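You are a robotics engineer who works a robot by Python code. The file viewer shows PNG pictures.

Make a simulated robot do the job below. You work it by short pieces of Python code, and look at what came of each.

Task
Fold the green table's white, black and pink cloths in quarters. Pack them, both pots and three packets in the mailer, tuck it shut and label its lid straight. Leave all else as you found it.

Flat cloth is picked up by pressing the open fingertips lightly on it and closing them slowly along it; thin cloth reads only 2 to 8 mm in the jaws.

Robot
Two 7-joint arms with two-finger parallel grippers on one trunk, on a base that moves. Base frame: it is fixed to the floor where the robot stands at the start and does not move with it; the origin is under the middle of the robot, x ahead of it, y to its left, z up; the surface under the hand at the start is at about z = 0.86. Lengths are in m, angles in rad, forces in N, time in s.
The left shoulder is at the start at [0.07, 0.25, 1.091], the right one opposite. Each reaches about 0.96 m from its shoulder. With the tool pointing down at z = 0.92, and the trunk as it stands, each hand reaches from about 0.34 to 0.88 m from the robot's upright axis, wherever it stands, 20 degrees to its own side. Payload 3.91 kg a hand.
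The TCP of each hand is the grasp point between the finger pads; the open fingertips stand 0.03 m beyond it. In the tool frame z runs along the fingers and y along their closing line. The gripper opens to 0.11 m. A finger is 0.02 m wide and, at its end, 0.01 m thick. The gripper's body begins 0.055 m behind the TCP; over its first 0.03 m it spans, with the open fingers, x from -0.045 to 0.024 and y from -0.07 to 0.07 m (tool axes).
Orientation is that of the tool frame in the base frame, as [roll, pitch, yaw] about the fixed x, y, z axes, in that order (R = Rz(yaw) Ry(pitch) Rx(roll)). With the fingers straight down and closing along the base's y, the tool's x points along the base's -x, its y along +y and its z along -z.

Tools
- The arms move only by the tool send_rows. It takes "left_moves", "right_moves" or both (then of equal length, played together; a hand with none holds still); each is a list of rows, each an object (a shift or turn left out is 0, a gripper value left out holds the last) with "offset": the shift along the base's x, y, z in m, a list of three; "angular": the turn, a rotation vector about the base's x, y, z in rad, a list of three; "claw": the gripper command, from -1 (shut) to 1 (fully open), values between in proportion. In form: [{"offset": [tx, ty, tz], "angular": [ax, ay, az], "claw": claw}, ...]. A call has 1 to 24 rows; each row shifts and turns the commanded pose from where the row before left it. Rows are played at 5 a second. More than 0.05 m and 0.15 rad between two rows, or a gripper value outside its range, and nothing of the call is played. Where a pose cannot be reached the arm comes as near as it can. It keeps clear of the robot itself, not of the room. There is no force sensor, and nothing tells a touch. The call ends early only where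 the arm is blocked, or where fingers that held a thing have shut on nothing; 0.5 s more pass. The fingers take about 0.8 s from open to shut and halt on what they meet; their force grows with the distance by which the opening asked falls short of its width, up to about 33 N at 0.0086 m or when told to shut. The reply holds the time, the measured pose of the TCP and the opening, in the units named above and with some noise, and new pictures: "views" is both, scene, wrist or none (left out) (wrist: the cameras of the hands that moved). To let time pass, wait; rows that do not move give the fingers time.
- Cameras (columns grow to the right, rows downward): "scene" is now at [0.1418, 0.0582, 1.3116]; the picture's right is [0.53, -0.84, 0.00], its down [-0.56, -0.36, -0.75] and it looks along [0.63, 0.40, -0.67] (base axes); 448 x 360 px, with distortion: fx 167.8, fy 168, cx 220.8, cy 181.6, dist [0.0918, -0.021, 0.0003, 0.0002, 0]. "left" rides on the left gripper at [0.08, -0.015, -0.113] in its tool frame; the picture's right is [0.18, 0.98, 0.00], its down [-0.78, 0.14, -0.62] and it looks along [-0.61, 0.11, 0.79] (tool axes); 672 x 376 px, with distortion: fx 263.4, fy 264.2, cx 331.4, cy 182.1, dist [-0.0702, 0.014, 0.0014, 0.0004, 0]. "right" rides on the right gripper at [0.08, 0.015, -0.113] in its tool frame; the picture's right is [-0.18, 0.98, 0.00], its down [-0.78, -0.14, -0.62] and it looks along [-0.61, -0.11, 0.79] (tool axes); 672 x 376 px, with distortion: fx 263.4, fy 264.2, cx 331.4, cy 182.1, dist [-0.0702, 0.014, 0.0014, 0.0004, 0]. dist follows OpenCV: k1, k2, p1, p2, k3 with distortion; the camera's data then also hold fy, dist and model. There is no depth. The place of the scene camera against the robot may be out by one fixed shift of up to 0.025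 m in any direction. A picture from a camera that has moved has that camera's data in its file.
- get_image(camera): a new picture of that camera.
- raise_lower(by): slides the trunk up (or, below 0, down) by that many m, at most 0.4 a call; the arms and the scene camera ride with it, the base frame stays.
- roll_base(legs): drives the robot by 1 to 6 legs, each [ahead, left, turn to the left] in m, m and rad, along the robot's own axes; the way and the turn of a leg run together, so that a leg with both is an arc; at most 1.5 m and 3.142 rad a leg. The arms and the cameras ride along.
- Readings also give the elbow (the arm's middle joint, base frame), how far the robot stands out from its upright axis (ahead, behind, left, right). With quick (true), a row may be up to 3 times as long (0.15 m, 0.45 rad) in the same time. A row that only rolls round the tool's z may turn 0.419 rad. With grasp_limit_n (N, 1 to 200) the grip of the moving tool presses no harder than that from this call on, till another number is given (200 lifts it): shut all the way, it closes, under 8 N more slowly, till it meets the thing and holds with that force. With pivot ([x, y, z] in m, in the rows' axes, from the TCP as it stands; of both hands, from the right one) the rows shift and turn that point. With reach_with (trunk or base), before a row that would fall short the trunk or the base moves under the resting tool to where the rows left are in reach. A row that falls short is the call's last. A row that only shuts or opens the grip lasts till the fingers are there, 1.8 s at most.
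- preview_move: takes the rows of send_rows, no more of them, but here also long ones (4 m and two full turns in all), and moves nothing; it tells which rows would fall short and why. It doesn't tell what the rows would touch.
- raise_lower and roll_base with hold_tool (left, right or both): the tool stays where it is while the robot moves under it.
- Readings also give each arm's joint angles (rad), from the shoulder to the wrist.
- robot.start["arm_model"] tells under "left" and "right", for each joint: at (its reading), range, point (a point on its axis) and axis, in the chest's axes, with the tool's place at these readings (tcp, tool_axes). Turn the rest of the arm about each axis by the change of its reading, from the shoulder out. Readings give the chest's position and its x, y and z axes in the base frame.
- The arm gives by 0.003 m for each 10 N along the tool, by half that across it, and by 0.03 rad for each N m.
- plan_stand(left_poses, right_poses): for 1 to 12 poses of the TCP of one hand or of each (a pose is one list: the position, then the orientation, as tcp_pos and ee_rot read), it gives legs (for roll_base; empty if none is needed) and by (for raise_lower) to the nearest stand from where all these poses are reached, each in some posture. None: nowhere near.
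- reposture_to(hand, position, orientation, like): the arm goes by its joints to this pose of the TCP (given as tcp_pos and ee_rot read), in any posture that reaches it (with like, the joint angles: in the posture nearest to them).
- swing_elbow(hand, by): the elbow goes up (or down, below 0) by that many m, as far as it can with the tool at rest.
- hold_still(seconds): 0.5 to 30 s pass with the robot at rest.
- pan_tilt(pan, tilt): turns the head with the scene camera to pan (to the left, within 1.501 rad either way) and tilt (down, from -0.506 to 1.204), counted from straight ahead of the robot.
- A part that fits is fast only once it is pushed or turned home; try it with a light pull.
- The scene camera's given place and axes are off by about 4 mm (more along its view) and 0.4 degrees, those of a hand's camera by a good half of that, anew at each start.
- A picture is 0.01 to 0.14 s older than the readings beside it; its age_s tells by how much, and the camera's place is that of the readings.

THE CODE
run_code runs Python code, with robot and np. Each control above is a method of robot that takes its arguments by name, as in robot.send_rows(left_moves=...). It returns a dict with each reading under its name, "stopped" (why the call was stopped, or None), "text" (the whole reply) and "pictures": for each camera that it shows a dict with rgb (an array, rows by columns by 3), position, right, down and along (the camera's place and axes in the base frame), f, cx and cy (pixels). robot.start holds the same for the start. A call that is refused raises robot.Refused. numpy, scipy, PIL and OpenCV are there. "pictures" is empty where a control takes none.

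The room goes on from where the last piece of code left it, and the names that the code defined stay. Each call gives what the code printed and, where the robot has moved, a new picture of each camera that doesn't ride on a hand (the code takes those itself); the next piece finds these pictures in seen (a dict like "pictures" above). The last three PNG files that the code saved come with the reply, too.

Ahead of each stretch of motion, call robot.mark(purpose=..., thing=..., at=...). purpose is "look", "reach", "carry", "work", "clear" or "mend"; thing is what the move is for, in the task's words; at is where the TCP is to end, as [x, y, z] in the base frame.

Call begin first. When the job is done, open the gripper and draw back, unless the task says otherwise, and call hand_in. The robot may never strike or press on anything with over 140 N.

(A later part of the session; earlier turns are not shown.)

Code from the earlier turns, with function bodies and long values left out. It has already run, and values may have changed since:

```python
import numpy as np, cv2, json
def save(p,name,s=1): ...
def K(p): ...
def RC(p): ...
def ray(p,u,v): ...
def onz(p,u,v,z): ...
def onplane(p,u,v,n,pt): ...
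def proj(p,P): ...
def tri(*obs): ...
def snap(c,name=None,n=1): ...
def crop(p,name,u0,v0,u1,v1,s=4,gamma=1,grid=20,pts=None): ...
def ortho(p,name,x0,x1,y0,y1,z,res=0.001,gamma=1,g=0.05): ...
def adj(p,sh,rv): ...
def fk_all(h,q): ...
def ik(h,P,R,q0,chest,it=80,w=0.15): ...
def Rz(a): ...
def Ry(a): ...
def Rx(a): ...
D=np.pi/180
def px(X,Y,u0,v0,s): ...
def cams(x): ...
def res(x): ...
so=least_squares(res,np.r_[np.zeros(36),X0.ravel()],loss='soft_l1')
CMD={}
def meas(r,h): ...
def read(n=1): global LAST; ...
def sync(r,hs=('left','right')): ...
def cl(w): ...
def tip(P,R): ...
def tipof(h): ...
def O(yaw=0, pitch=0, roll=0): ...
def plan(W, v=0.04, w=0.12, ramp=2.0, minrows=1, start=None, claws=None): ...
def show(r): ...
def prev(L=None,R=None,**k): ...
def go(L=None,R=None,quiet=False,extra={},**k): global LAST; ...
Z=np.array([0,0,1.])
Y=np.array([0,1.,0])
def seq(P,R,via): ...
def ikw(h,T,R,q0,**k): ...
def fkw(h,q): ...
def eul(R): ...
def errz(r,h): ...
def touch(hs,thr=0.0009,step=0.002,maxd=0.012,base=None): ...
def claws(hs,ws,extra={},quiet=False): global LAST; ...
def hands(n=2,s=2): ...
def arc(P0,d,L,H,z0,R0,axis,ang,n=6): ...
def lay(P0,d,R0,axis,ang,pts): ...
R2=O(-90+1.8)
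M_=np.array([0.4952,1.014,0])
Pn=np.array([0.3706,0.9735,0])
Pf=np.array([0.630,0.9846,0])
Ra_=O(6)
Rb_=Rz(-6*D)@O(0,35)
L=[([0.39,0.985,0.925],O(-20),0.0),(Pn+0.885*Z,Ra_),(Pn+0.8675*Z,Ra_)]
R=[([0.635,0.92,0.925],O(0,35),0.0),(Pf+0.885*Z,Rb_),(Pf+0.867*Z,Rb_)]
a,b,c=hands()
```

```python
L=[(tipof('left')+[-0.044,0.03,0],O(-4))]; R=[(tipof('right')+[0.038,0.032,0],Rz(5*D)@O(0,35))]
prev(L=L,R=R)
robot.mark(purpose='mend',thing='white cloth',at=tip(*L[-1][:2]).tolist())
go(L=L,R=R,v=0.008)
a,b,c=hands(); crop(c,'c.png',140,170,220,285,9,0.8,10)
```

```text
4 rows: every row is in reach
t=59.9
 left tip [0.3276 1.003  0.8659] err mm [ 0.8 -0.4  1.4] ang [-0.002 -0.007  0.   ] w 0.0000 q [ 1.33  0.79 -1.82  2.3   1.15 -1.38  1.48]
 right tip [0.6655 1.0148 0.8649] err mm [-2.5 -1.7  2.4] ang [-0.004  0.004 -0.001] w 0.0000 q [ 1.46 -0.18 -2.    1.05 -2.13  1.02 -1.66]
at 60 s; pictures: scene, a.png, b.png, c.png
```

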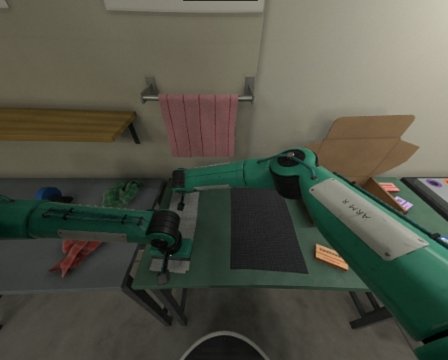

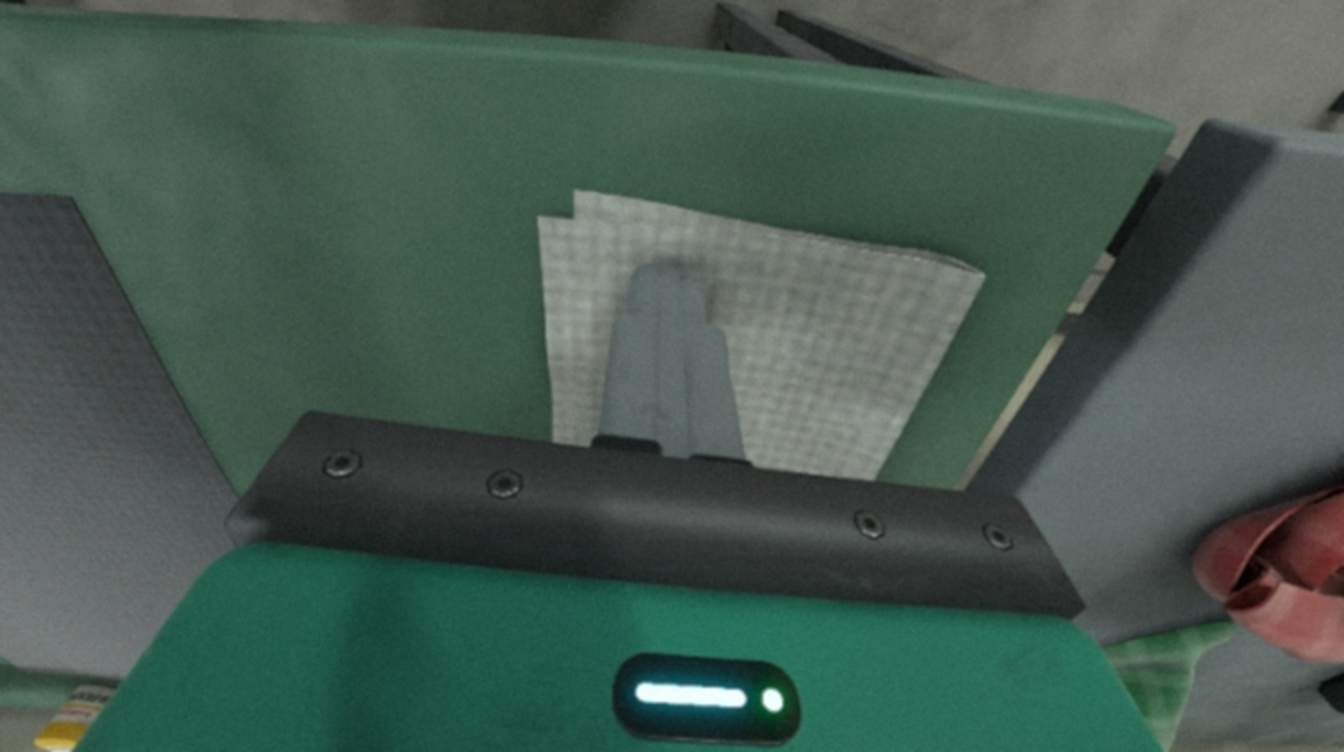

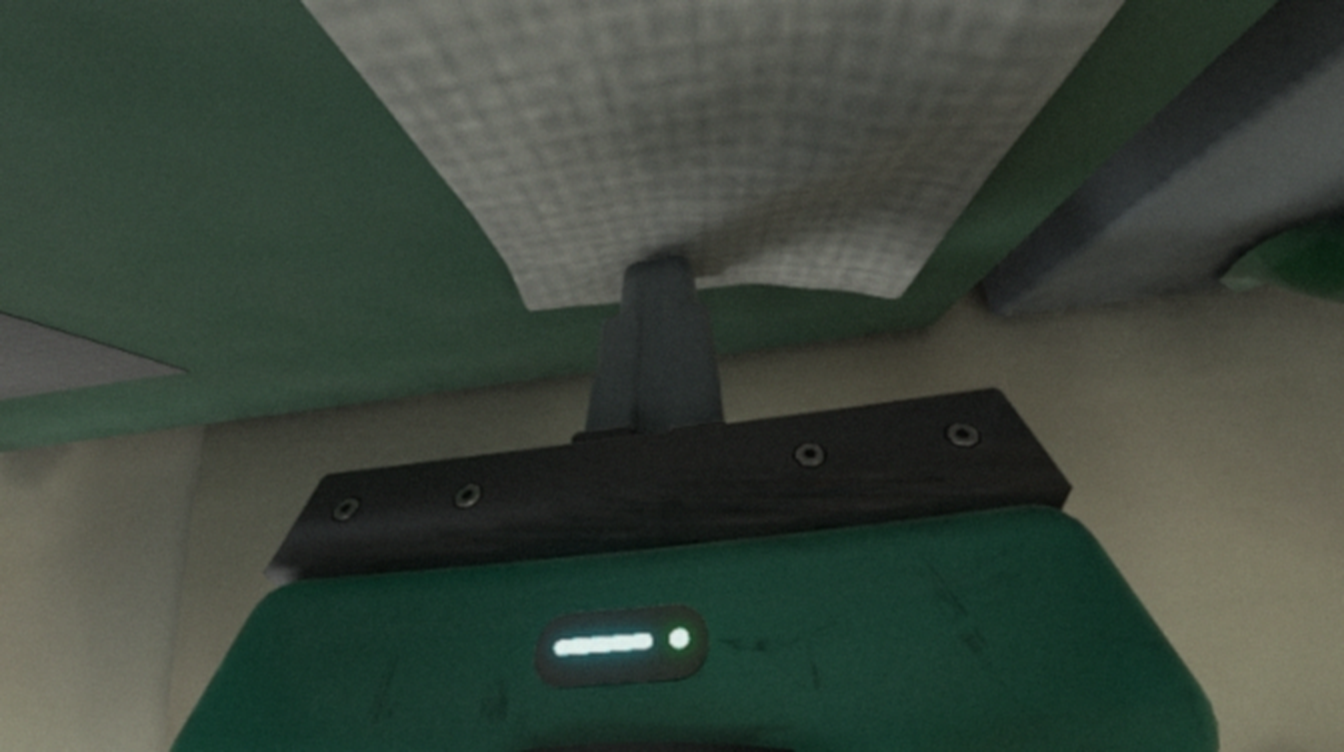

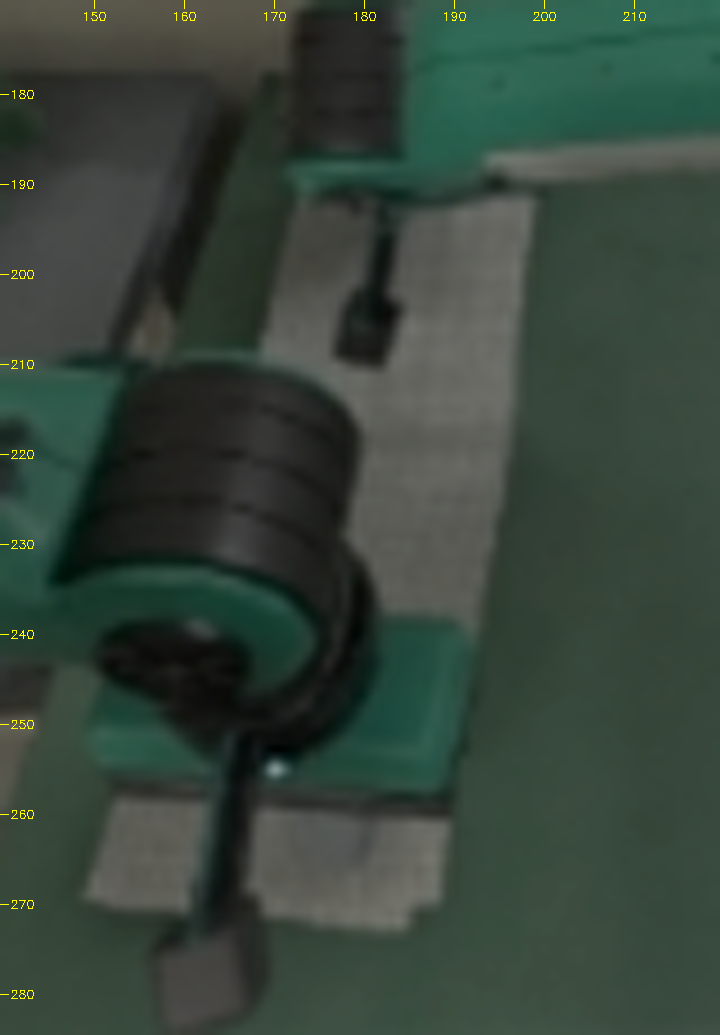

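```python
go(L=[(tipof('left')+[-0.007,0.015,0],)],R=[(tipof('right')+[0.002,0.007,0],)],v=0.008,quiet=True)
tl,tr=tipof('left'),tipof('right')
RL=O(-89,0,-12); RR=O(-89,0,35)
L=[(tl+0.025*Z,),([0.39,1.07,0.925],O(-35,0,-5),0.03),([0.47,1.09,0.925],O(-75,0,-10),0.045),([0.495,1.09,0.92],RL,0.05)]
R=[(tr+0.025*Z,),([0.61,0.95,0.925],O(-20,25,15),0.03),([0.54,0.94,0.925],O(-65,8,30),0.06),([0.495,0.955,0.92],RR,0.08)]
prev(L=L,R=R)
robot.mark(purpose='reach',thing='white cloth',at=tip(*L[-1][:2]).tolist())
go(L=L,R=R,v=[0.02,0.04,0.04,0.03])
a,b,c=hands(); ortho(a,'c.png',0.25,0.78,0.88,1.17,0.866,0.0005,0.8)
```

```text
20 rows: every row is in reach
t=65.5
 left tip [0.4954 1.0903 0.9195] err mm [ 0.6  0.3 -0.5] ang [ 0.     0.005 -0.002] w 0.0502 q [ 1.48  0.95 -1.74  1.87  1.59 -1.2  -0.69]
 right tip [0.4937 0.9531 0.921 ] err mm [-1.3 -1.9  1. ] ang [ 0.    -0.001  0.001] w 0.0792 q [ 1.24  0.37 -1.51  1.7  -1.73  0.95 -0.29]
at 65 s; pictures: scene, a.png, b.png, c.png
```

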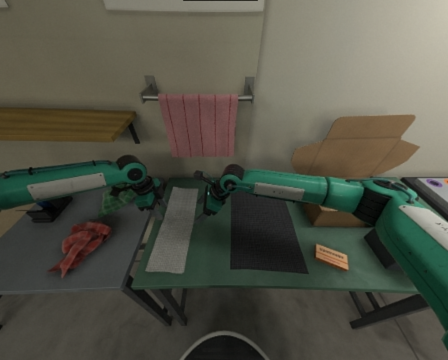

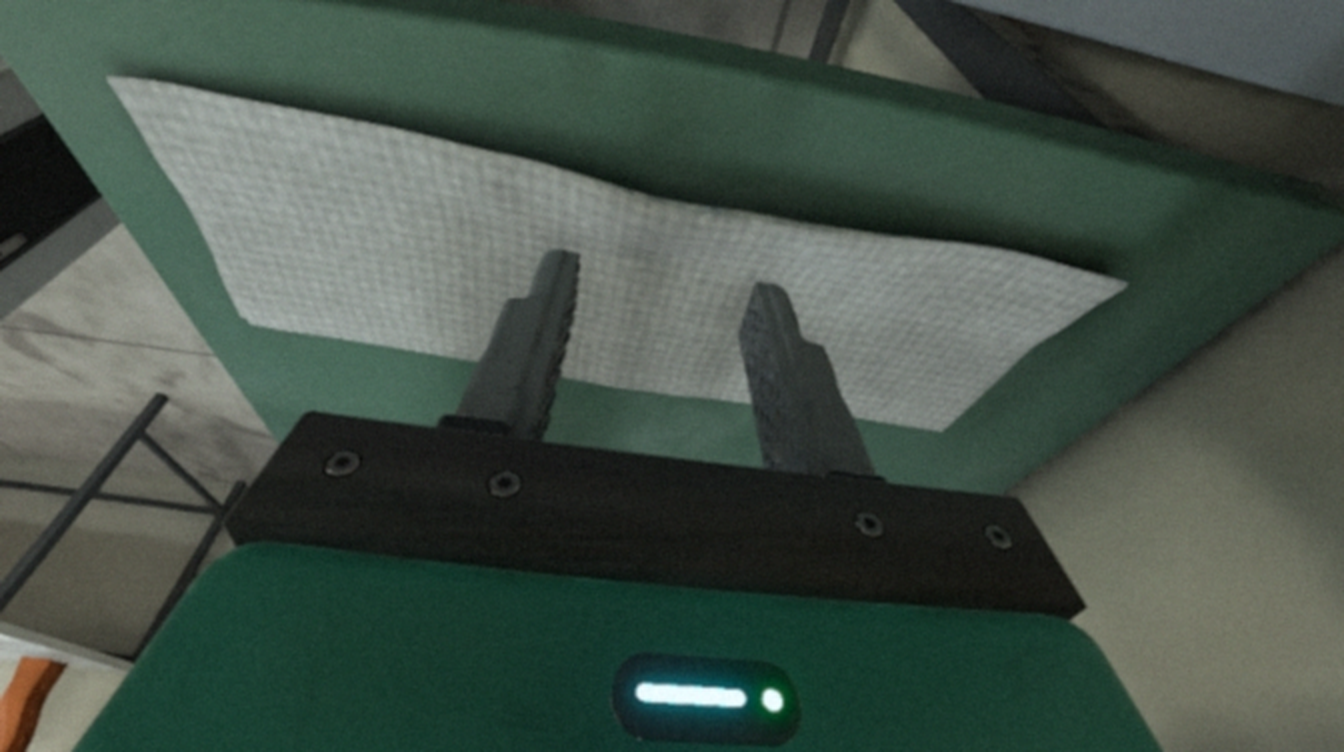

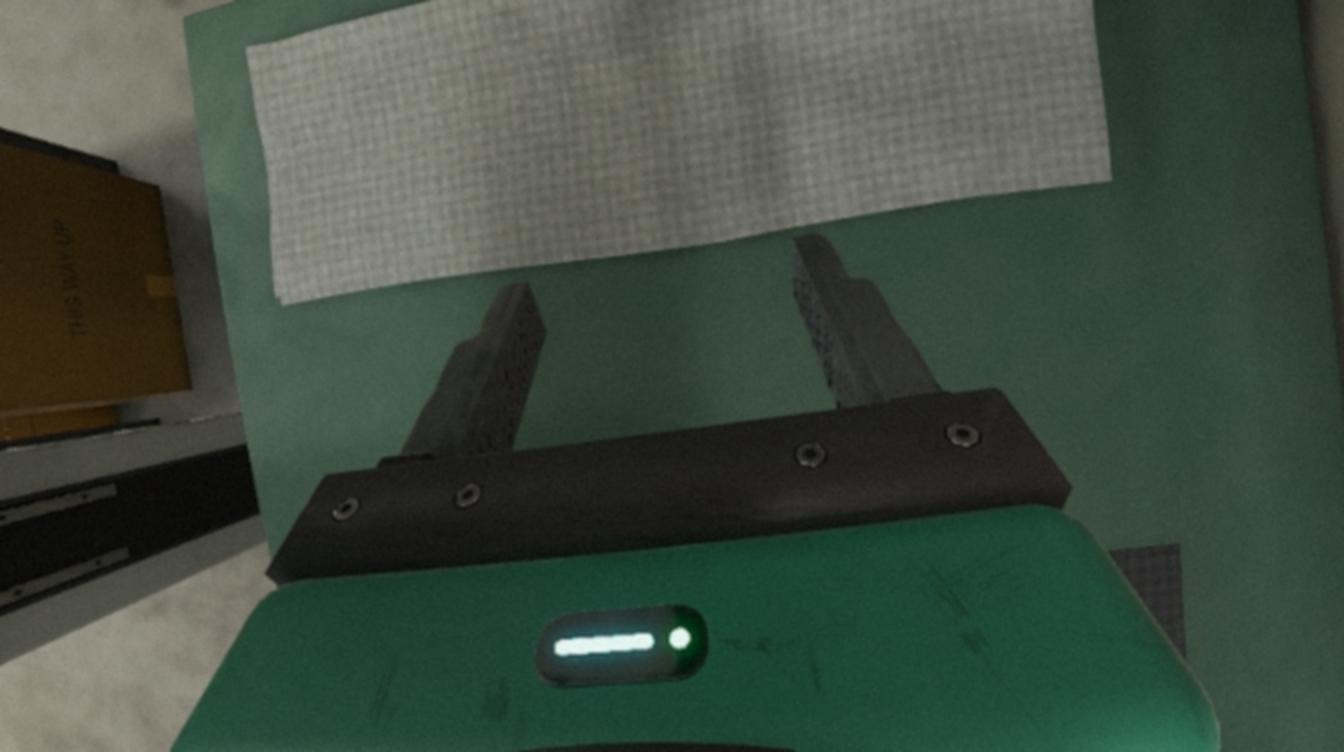

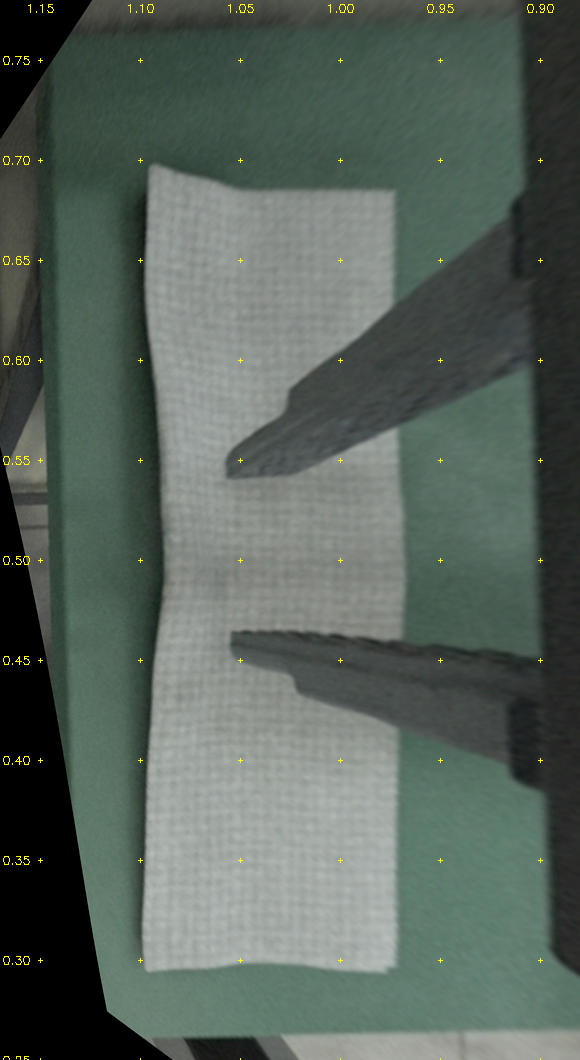

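```python
C_=np.array([0.491,1.080,0]); RL=O(-90,0,0)
robot.mark(purpose='reach',thing='white cloth',at=tip(C_+0.865*Z,RL).tolist())
go(L=[(C_+0.885*Z,RL,0.06),(C_+0.8665*Z,RL)],v=[0.02,0.01],quiet=True)
touch(['left'],base={'left':0},thr=0.0013)
robot.mark(purpose='work',thing='white cloth',at=CMD['left'][0].tolist())
claws(['left'],[0.051,0.042,0.033,0.024,0.015,0.0])
a,b,c=hands()
```

```text
left cmd 0.8645 err 2.1
t=67.3
 left tip [0.491  1.0801 0.8666] err mm [0.  0.  2.1] ang [ 0.002  0.002 -0.004] w 0.0595 q [ 1.45  0.82 -1.82  1.85  1.39 -1.27 -0.53]
 right tip [0.4933 0.9532 0.9213] err mm [-1.7 -1.8  1.3] ang [-0.002 -0.     0.001] w 0.0792 q [ 1.24  0.37 -1.52  1.7  -1.73  0.95 -0.29]
t=74.5
 left tip [0.4907 1.08   0.8666] err mm [-0.3  0.2  2.1] ang [-0.005 -0.002 -0.004] w 0.0055 q [ 1.45  0.83 -1.82  1.85  1.39 -1.27 -0.53]
 right tip [0.4934 0.953  0.9212] err mm [-1.6 -2.   1.2] ang [ 0.    -0.     0.001] w 0.0792 q [ 1.24  0.37 -1.52  1.7  -1.73  0.95 -0.29]
at 75 s; pictures: scene, a.png, b.png
```

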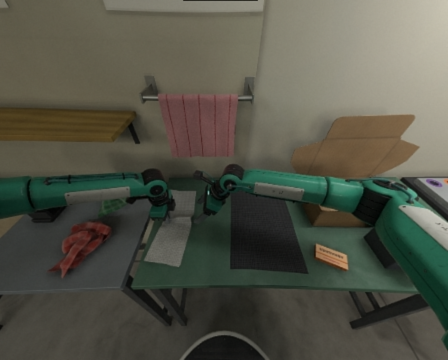

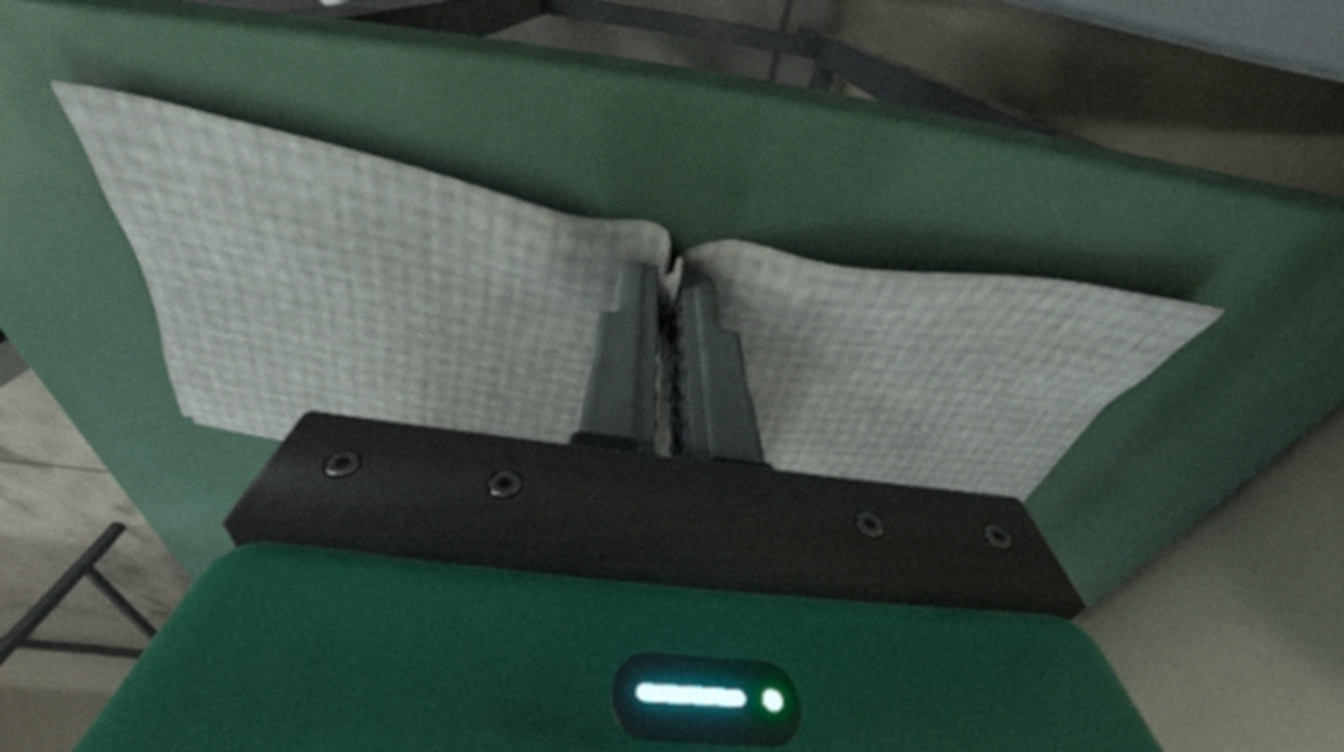

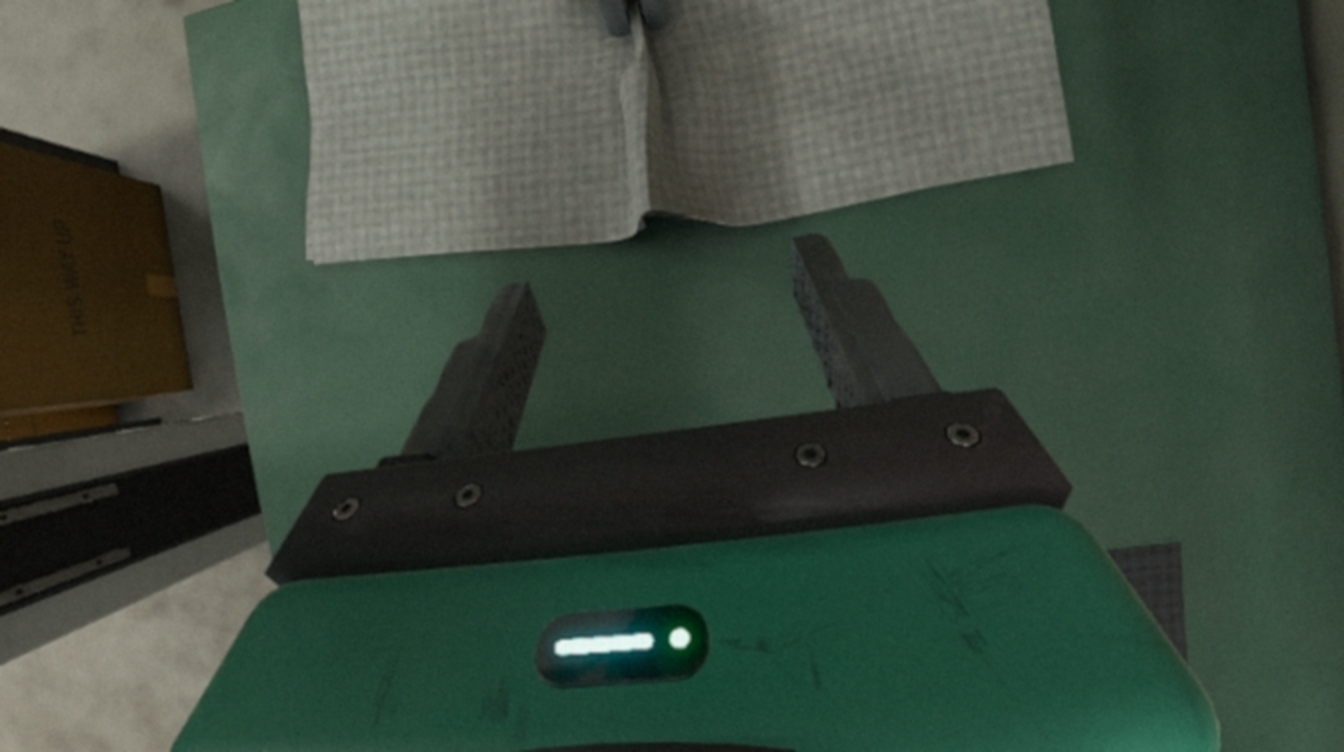

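```python
RR=O(-90,0,38); RL=O(-90,0,-5)
robot.mark(purpose='work',thing='white cloth',at=tip(C_+0.905*Z,RL).tolist())
go(L=[(C_+0.905*Z,RL)],R=[([0.492,0.975,0.925],RR,0.06)],v=0.012)
a,b,c=hands(); crop(c,'c.png',130,170,230,285,9,0.8,10)
```

```text
t=76.0
 left tip [0.4908 1.0804 0.9046] err mm [-0.3  0.3 -0.4] ang [ 0.003 -0.003 -0.006] w 0.0038 q [ 1.49  0.88 -1.78  1.89  1.48 -1.26 -0.58]
 right tip [0.491  0.973  0.9262] err mm [-1.  -1.8  1.4] ang [-0.007 -0.004  0.006] w 0.0612 q [ 1.23  0.34 -1.5   1.69 -1.74  0.92 -0.27]
at 76 s; pictures: scene, a.png, b.png, c.png
```

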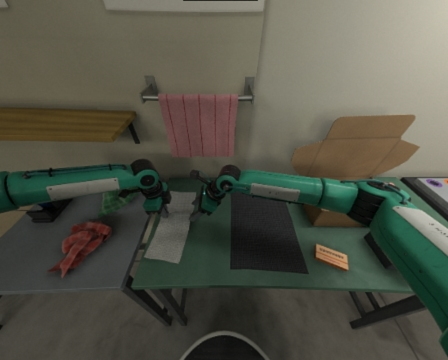

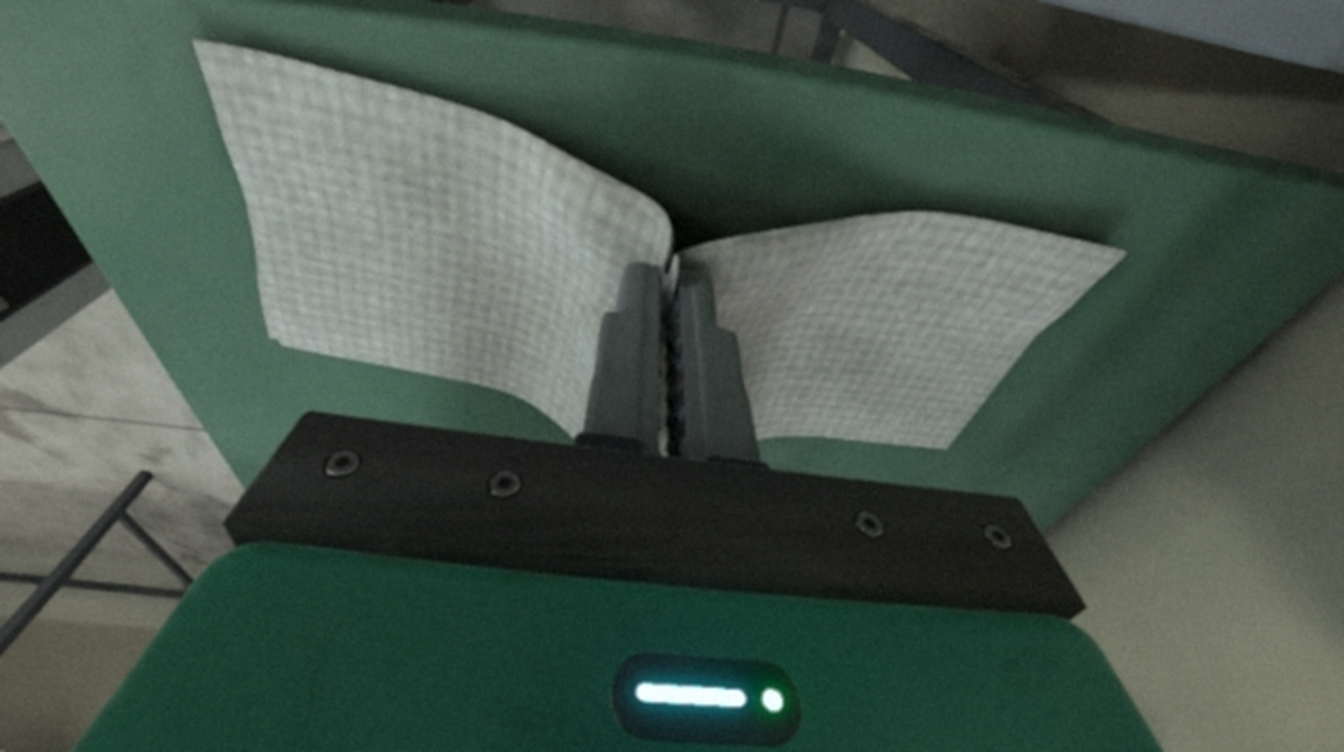

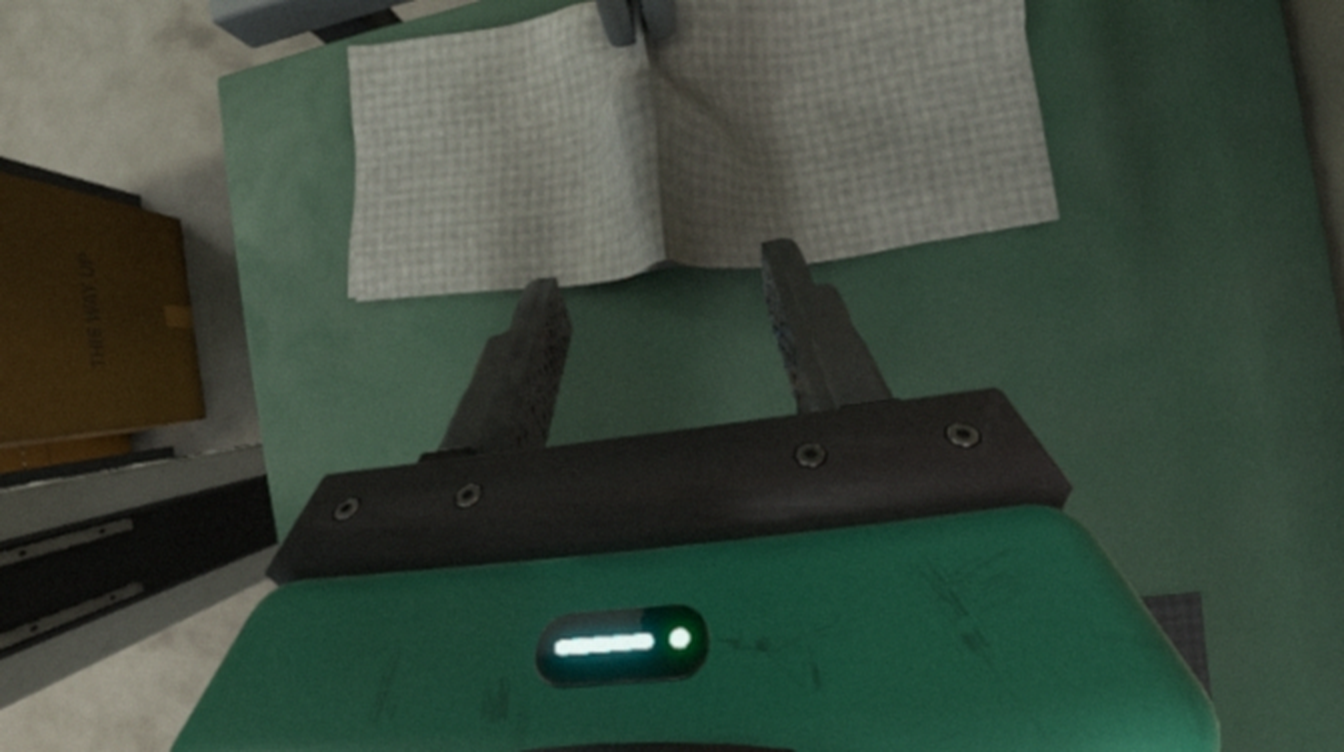

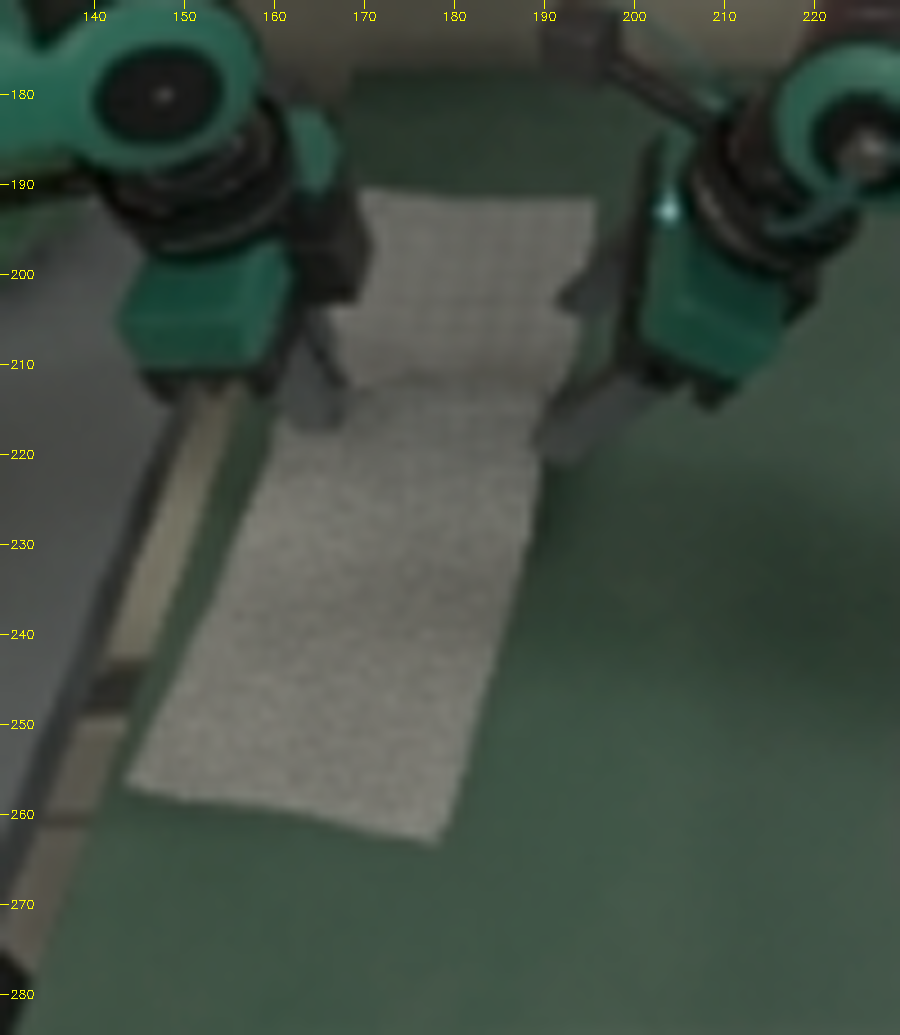

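```python
SSH=so.x[:3]+so.x[18:21]; SRV=so.x[3:6]+so.x[27:30]
def sc(p): return adj(p,SSH,SRV)
print(tri((b,*px(668,260,0,0,2)),(sc(c),*px(548,385,130,170,9))))
for z in [0.88,0.89,0.9,0.91,0.92]: print(onz(b,*px(668,260,0,0,2),z), onz(sc(c),*px(548,385,130,170,9),z))
print(onplane(b,*px(645,60,0,0,2),Y,[0,1.065,0]))
ortho(b,'a.png',0.25,0.78,0.88,1.17,0.862,0.0005,0.8)
```

```text
(array([0.4929, 0.984 , 0.9179]), [8.252238418973918e-06, 8.2522384186589e-06])
[0.4902 0.9916 0.88  ] [0.5204 0.9935 0.88  ]
[0.4909 0.9896 0.89  ] [0.5131 0.991  0.89  ]
[0.4916 0.9876 0.9   ] [0.5059 0.9885 0.9   ]
[0.4923 0.9856 0.91  ] [0.4986 0.986  0.91  ]
[0.493  0.9836 0.92  ] [0.4914 0.9835 0.92  ]
[0.493  1.065  0.8956]
at 76 s; pictures: a.png
```

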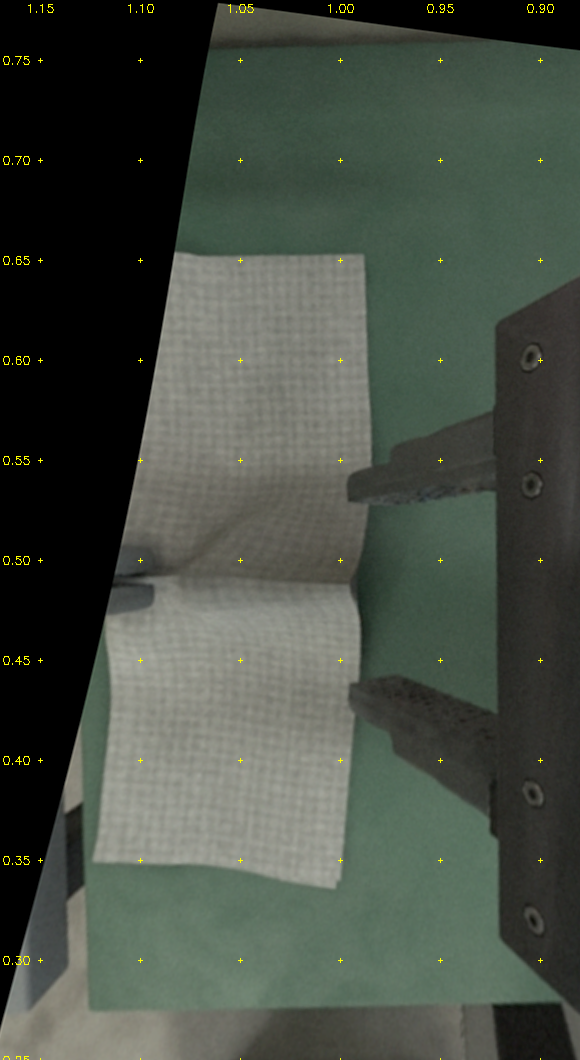

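```python
G=np.array([0.4935,1.010,0.893])
robot.mark(purpose='reach',thing='white cloth',at=tip(G,RR).tolist())
go(R=[(G,RR,0.068)],v=0.012,quiet=True)
claws(['right'],[0.054,0.04,0.027,0.014,0.0])
a,b,c=hands()
```

```text
t=79.7
 left tip [0.4908 1.0803 0.9042] err mm [-0.2  0.2 -0.8] ang [ 0.003 -0.001 -0.006] w 0.0038 q [ 1.49  0.88 -1.78  1.89  1.48 -1.26 -0.58]
 right tip [0.4929 1.0087 0.8939] err mm [-0.5 -1.2  1. ] ang [-0.001  0.001  0.001] w 0.0031 q [ 1.18  0.25 -1.52  1.58 -1.78  0.88 -0.28]
at 80 s; pictures: scene, a.png, b.png
```

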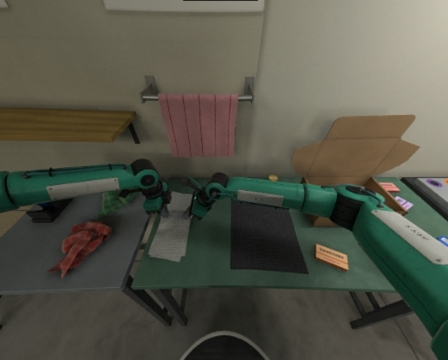

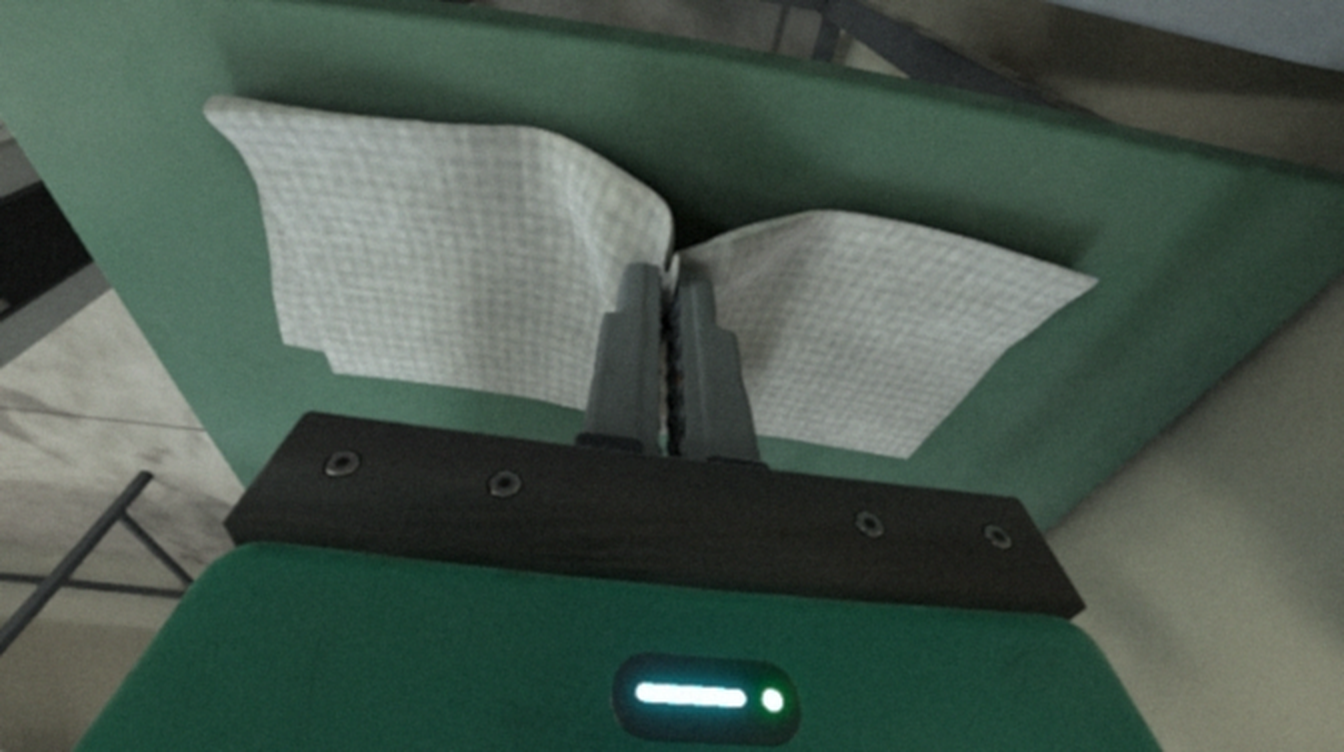

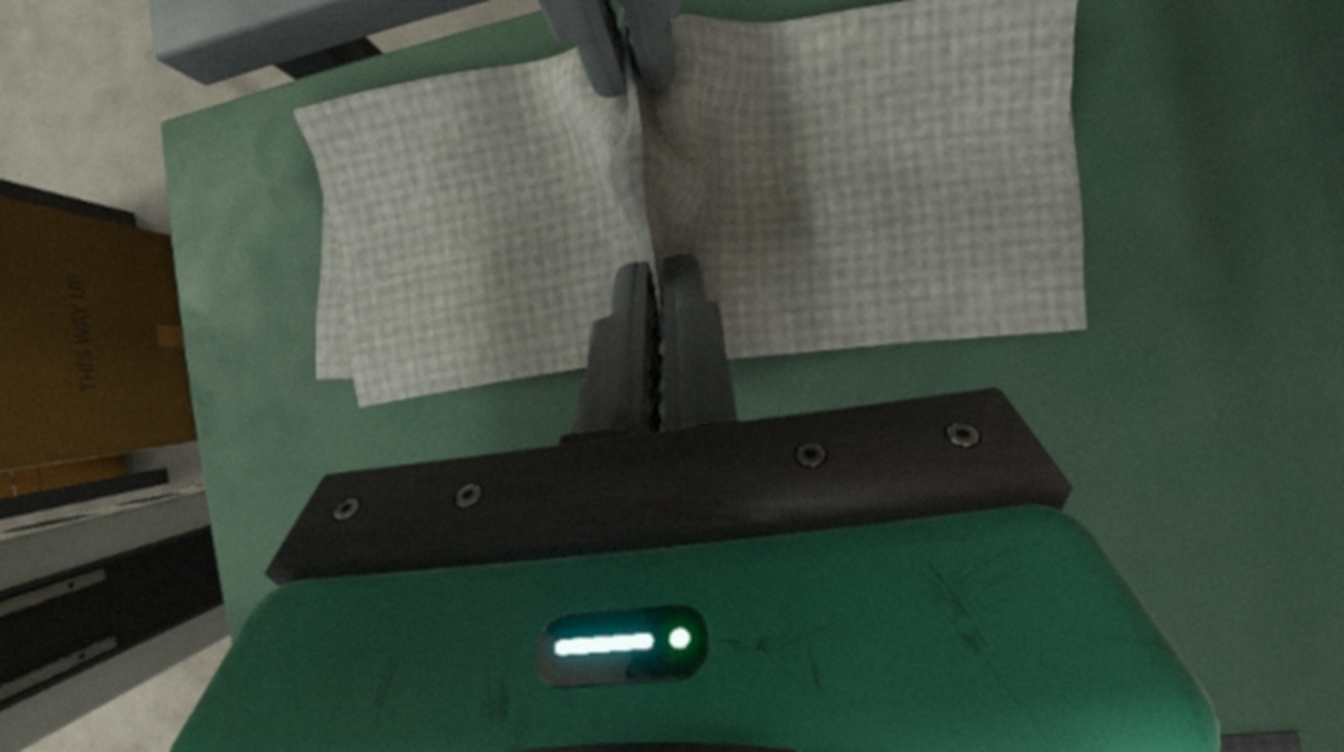

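```python
tl,tr=tipof('left'),tipof('right')
dl=np.array([0.05,0,0.15])
L=[(tl+[0.005,0,0.09],),(tl+dl,)]; R=[(tr+[0.005,0,0.09],),(tr+dl,)]
prev(L=L,R=R)
robot.mark(purpose='work',thing='white cloth',at=(CMD['left'][0]+dl).tolist())
go(L=L,R=R,v=0.022)
a,b,c=hands(); crop(c,'c.png',120,130,240,285,7,0.8,10)
```

```text
7 rows: every row is in reach
t=82.2
 left tip [0.5411 1.0809 1.0543] err mm [ 0.2  0.9 -0.7] ang [ 0.001  0.002 -0.004] w 0.0038 q [ 1.7   0.83 -1.66  1.76  1.71 -1.5  -0.68]
 right tip [0.5425 1.0087 1.0439] err mm [-0.9 -1.3  0.9] ang [-0.     0.003  0.   ] w 0.0031 q [ 1.39  0.23 -1.38  1.52 -1.56  1.07 -0.32]
at 83 s; pictures: scene, a.png, b.png, c.png
```

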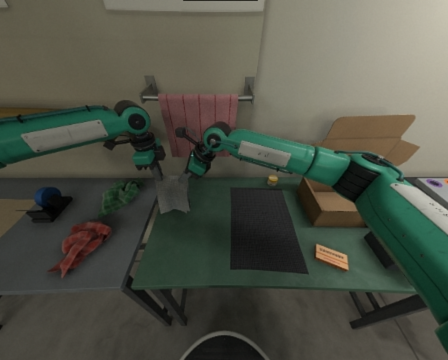

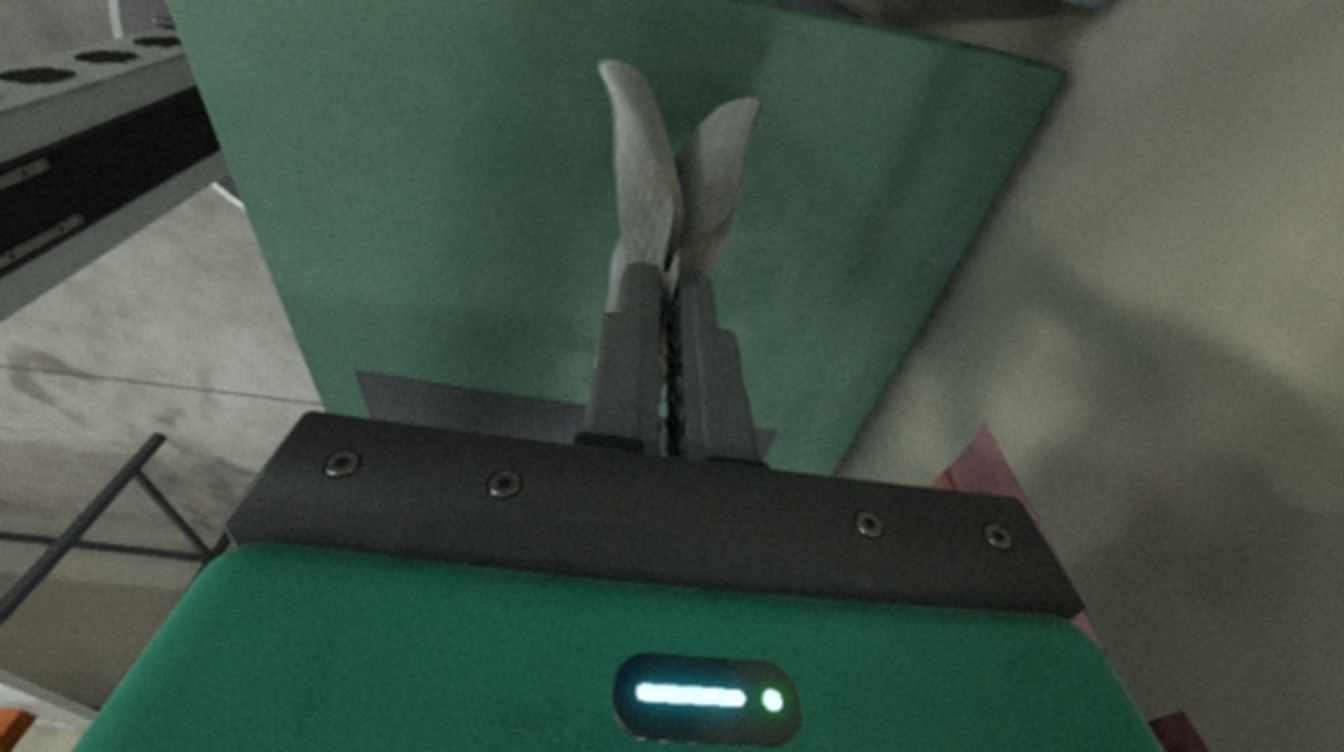

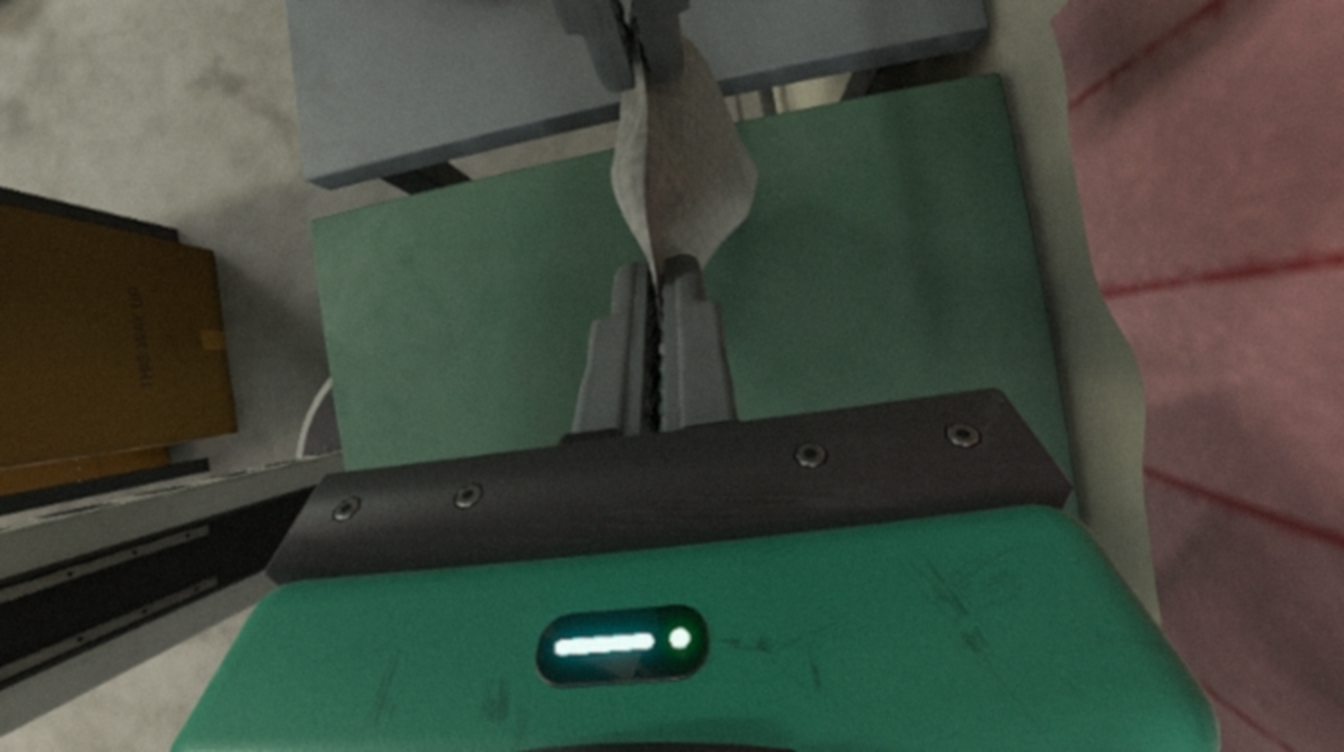

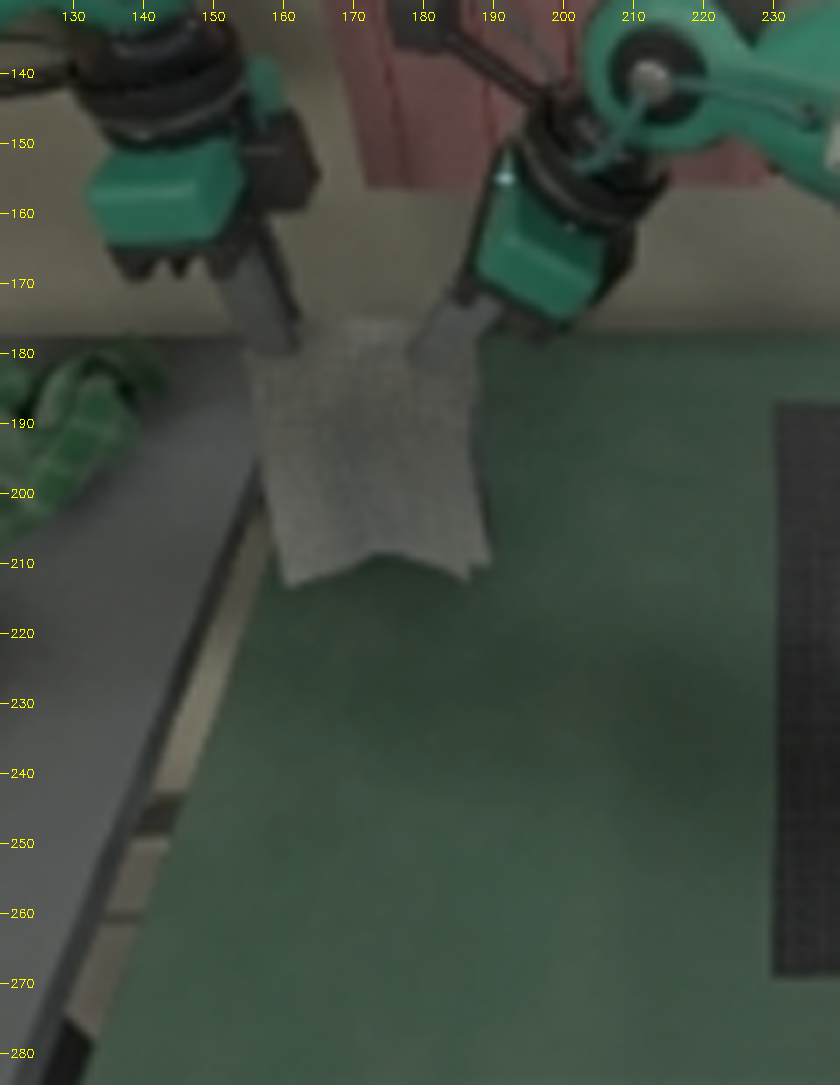

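```python
tl,tr=tipof('left'),tipof('right'); off=tr-tl
pts=[(0.53,1.035,0),(0.475,0.975,0.3),(0.42,0.922,0.6),(0.37,0.896,1),(0.328,0.888,1)]
L=[(np.array([x,1.08,z]),Ry(-10*D*f)@RL) for x,z,f in pts]; R=[(np.array([x,1.08,z])+off,Ry(-10*D*f)@RR) for x,z,f in pts]
r=prev(L=L,R=R,v=0.025)
if 'short' not in r['text']:
    robot.mark(purpose='work',thing='white cloth',at=tip(*L[-1]).tolist())
    go(L=L,R=R,v=0.025)
    a,b,c=hands(); crop(c,'c.png',120,160,240,295,7,0.8,10)
```

```text
14 rows: every row is in reach
t=86.5
 left tip [0.3277 1.0803 0.8879] err mm [-0.2  0.3 -0.1] ang [-0.001  0.003  0.001] w 0.0038 q [ 1.4   1.12 -1.89  2.44  0.99 -1.21 -0.17]
 right tip [0.3292 1.0087 0.8776] err mm [-1.3 -1.2  1.7] ang [-0.004  0.002 -0.002] w 0.0031 q [ 1.06  0.26 -1.66  2.05 -2.45  1.    0.28]
at 87 s; pictures: scene, a.png, b.png, c.png
```

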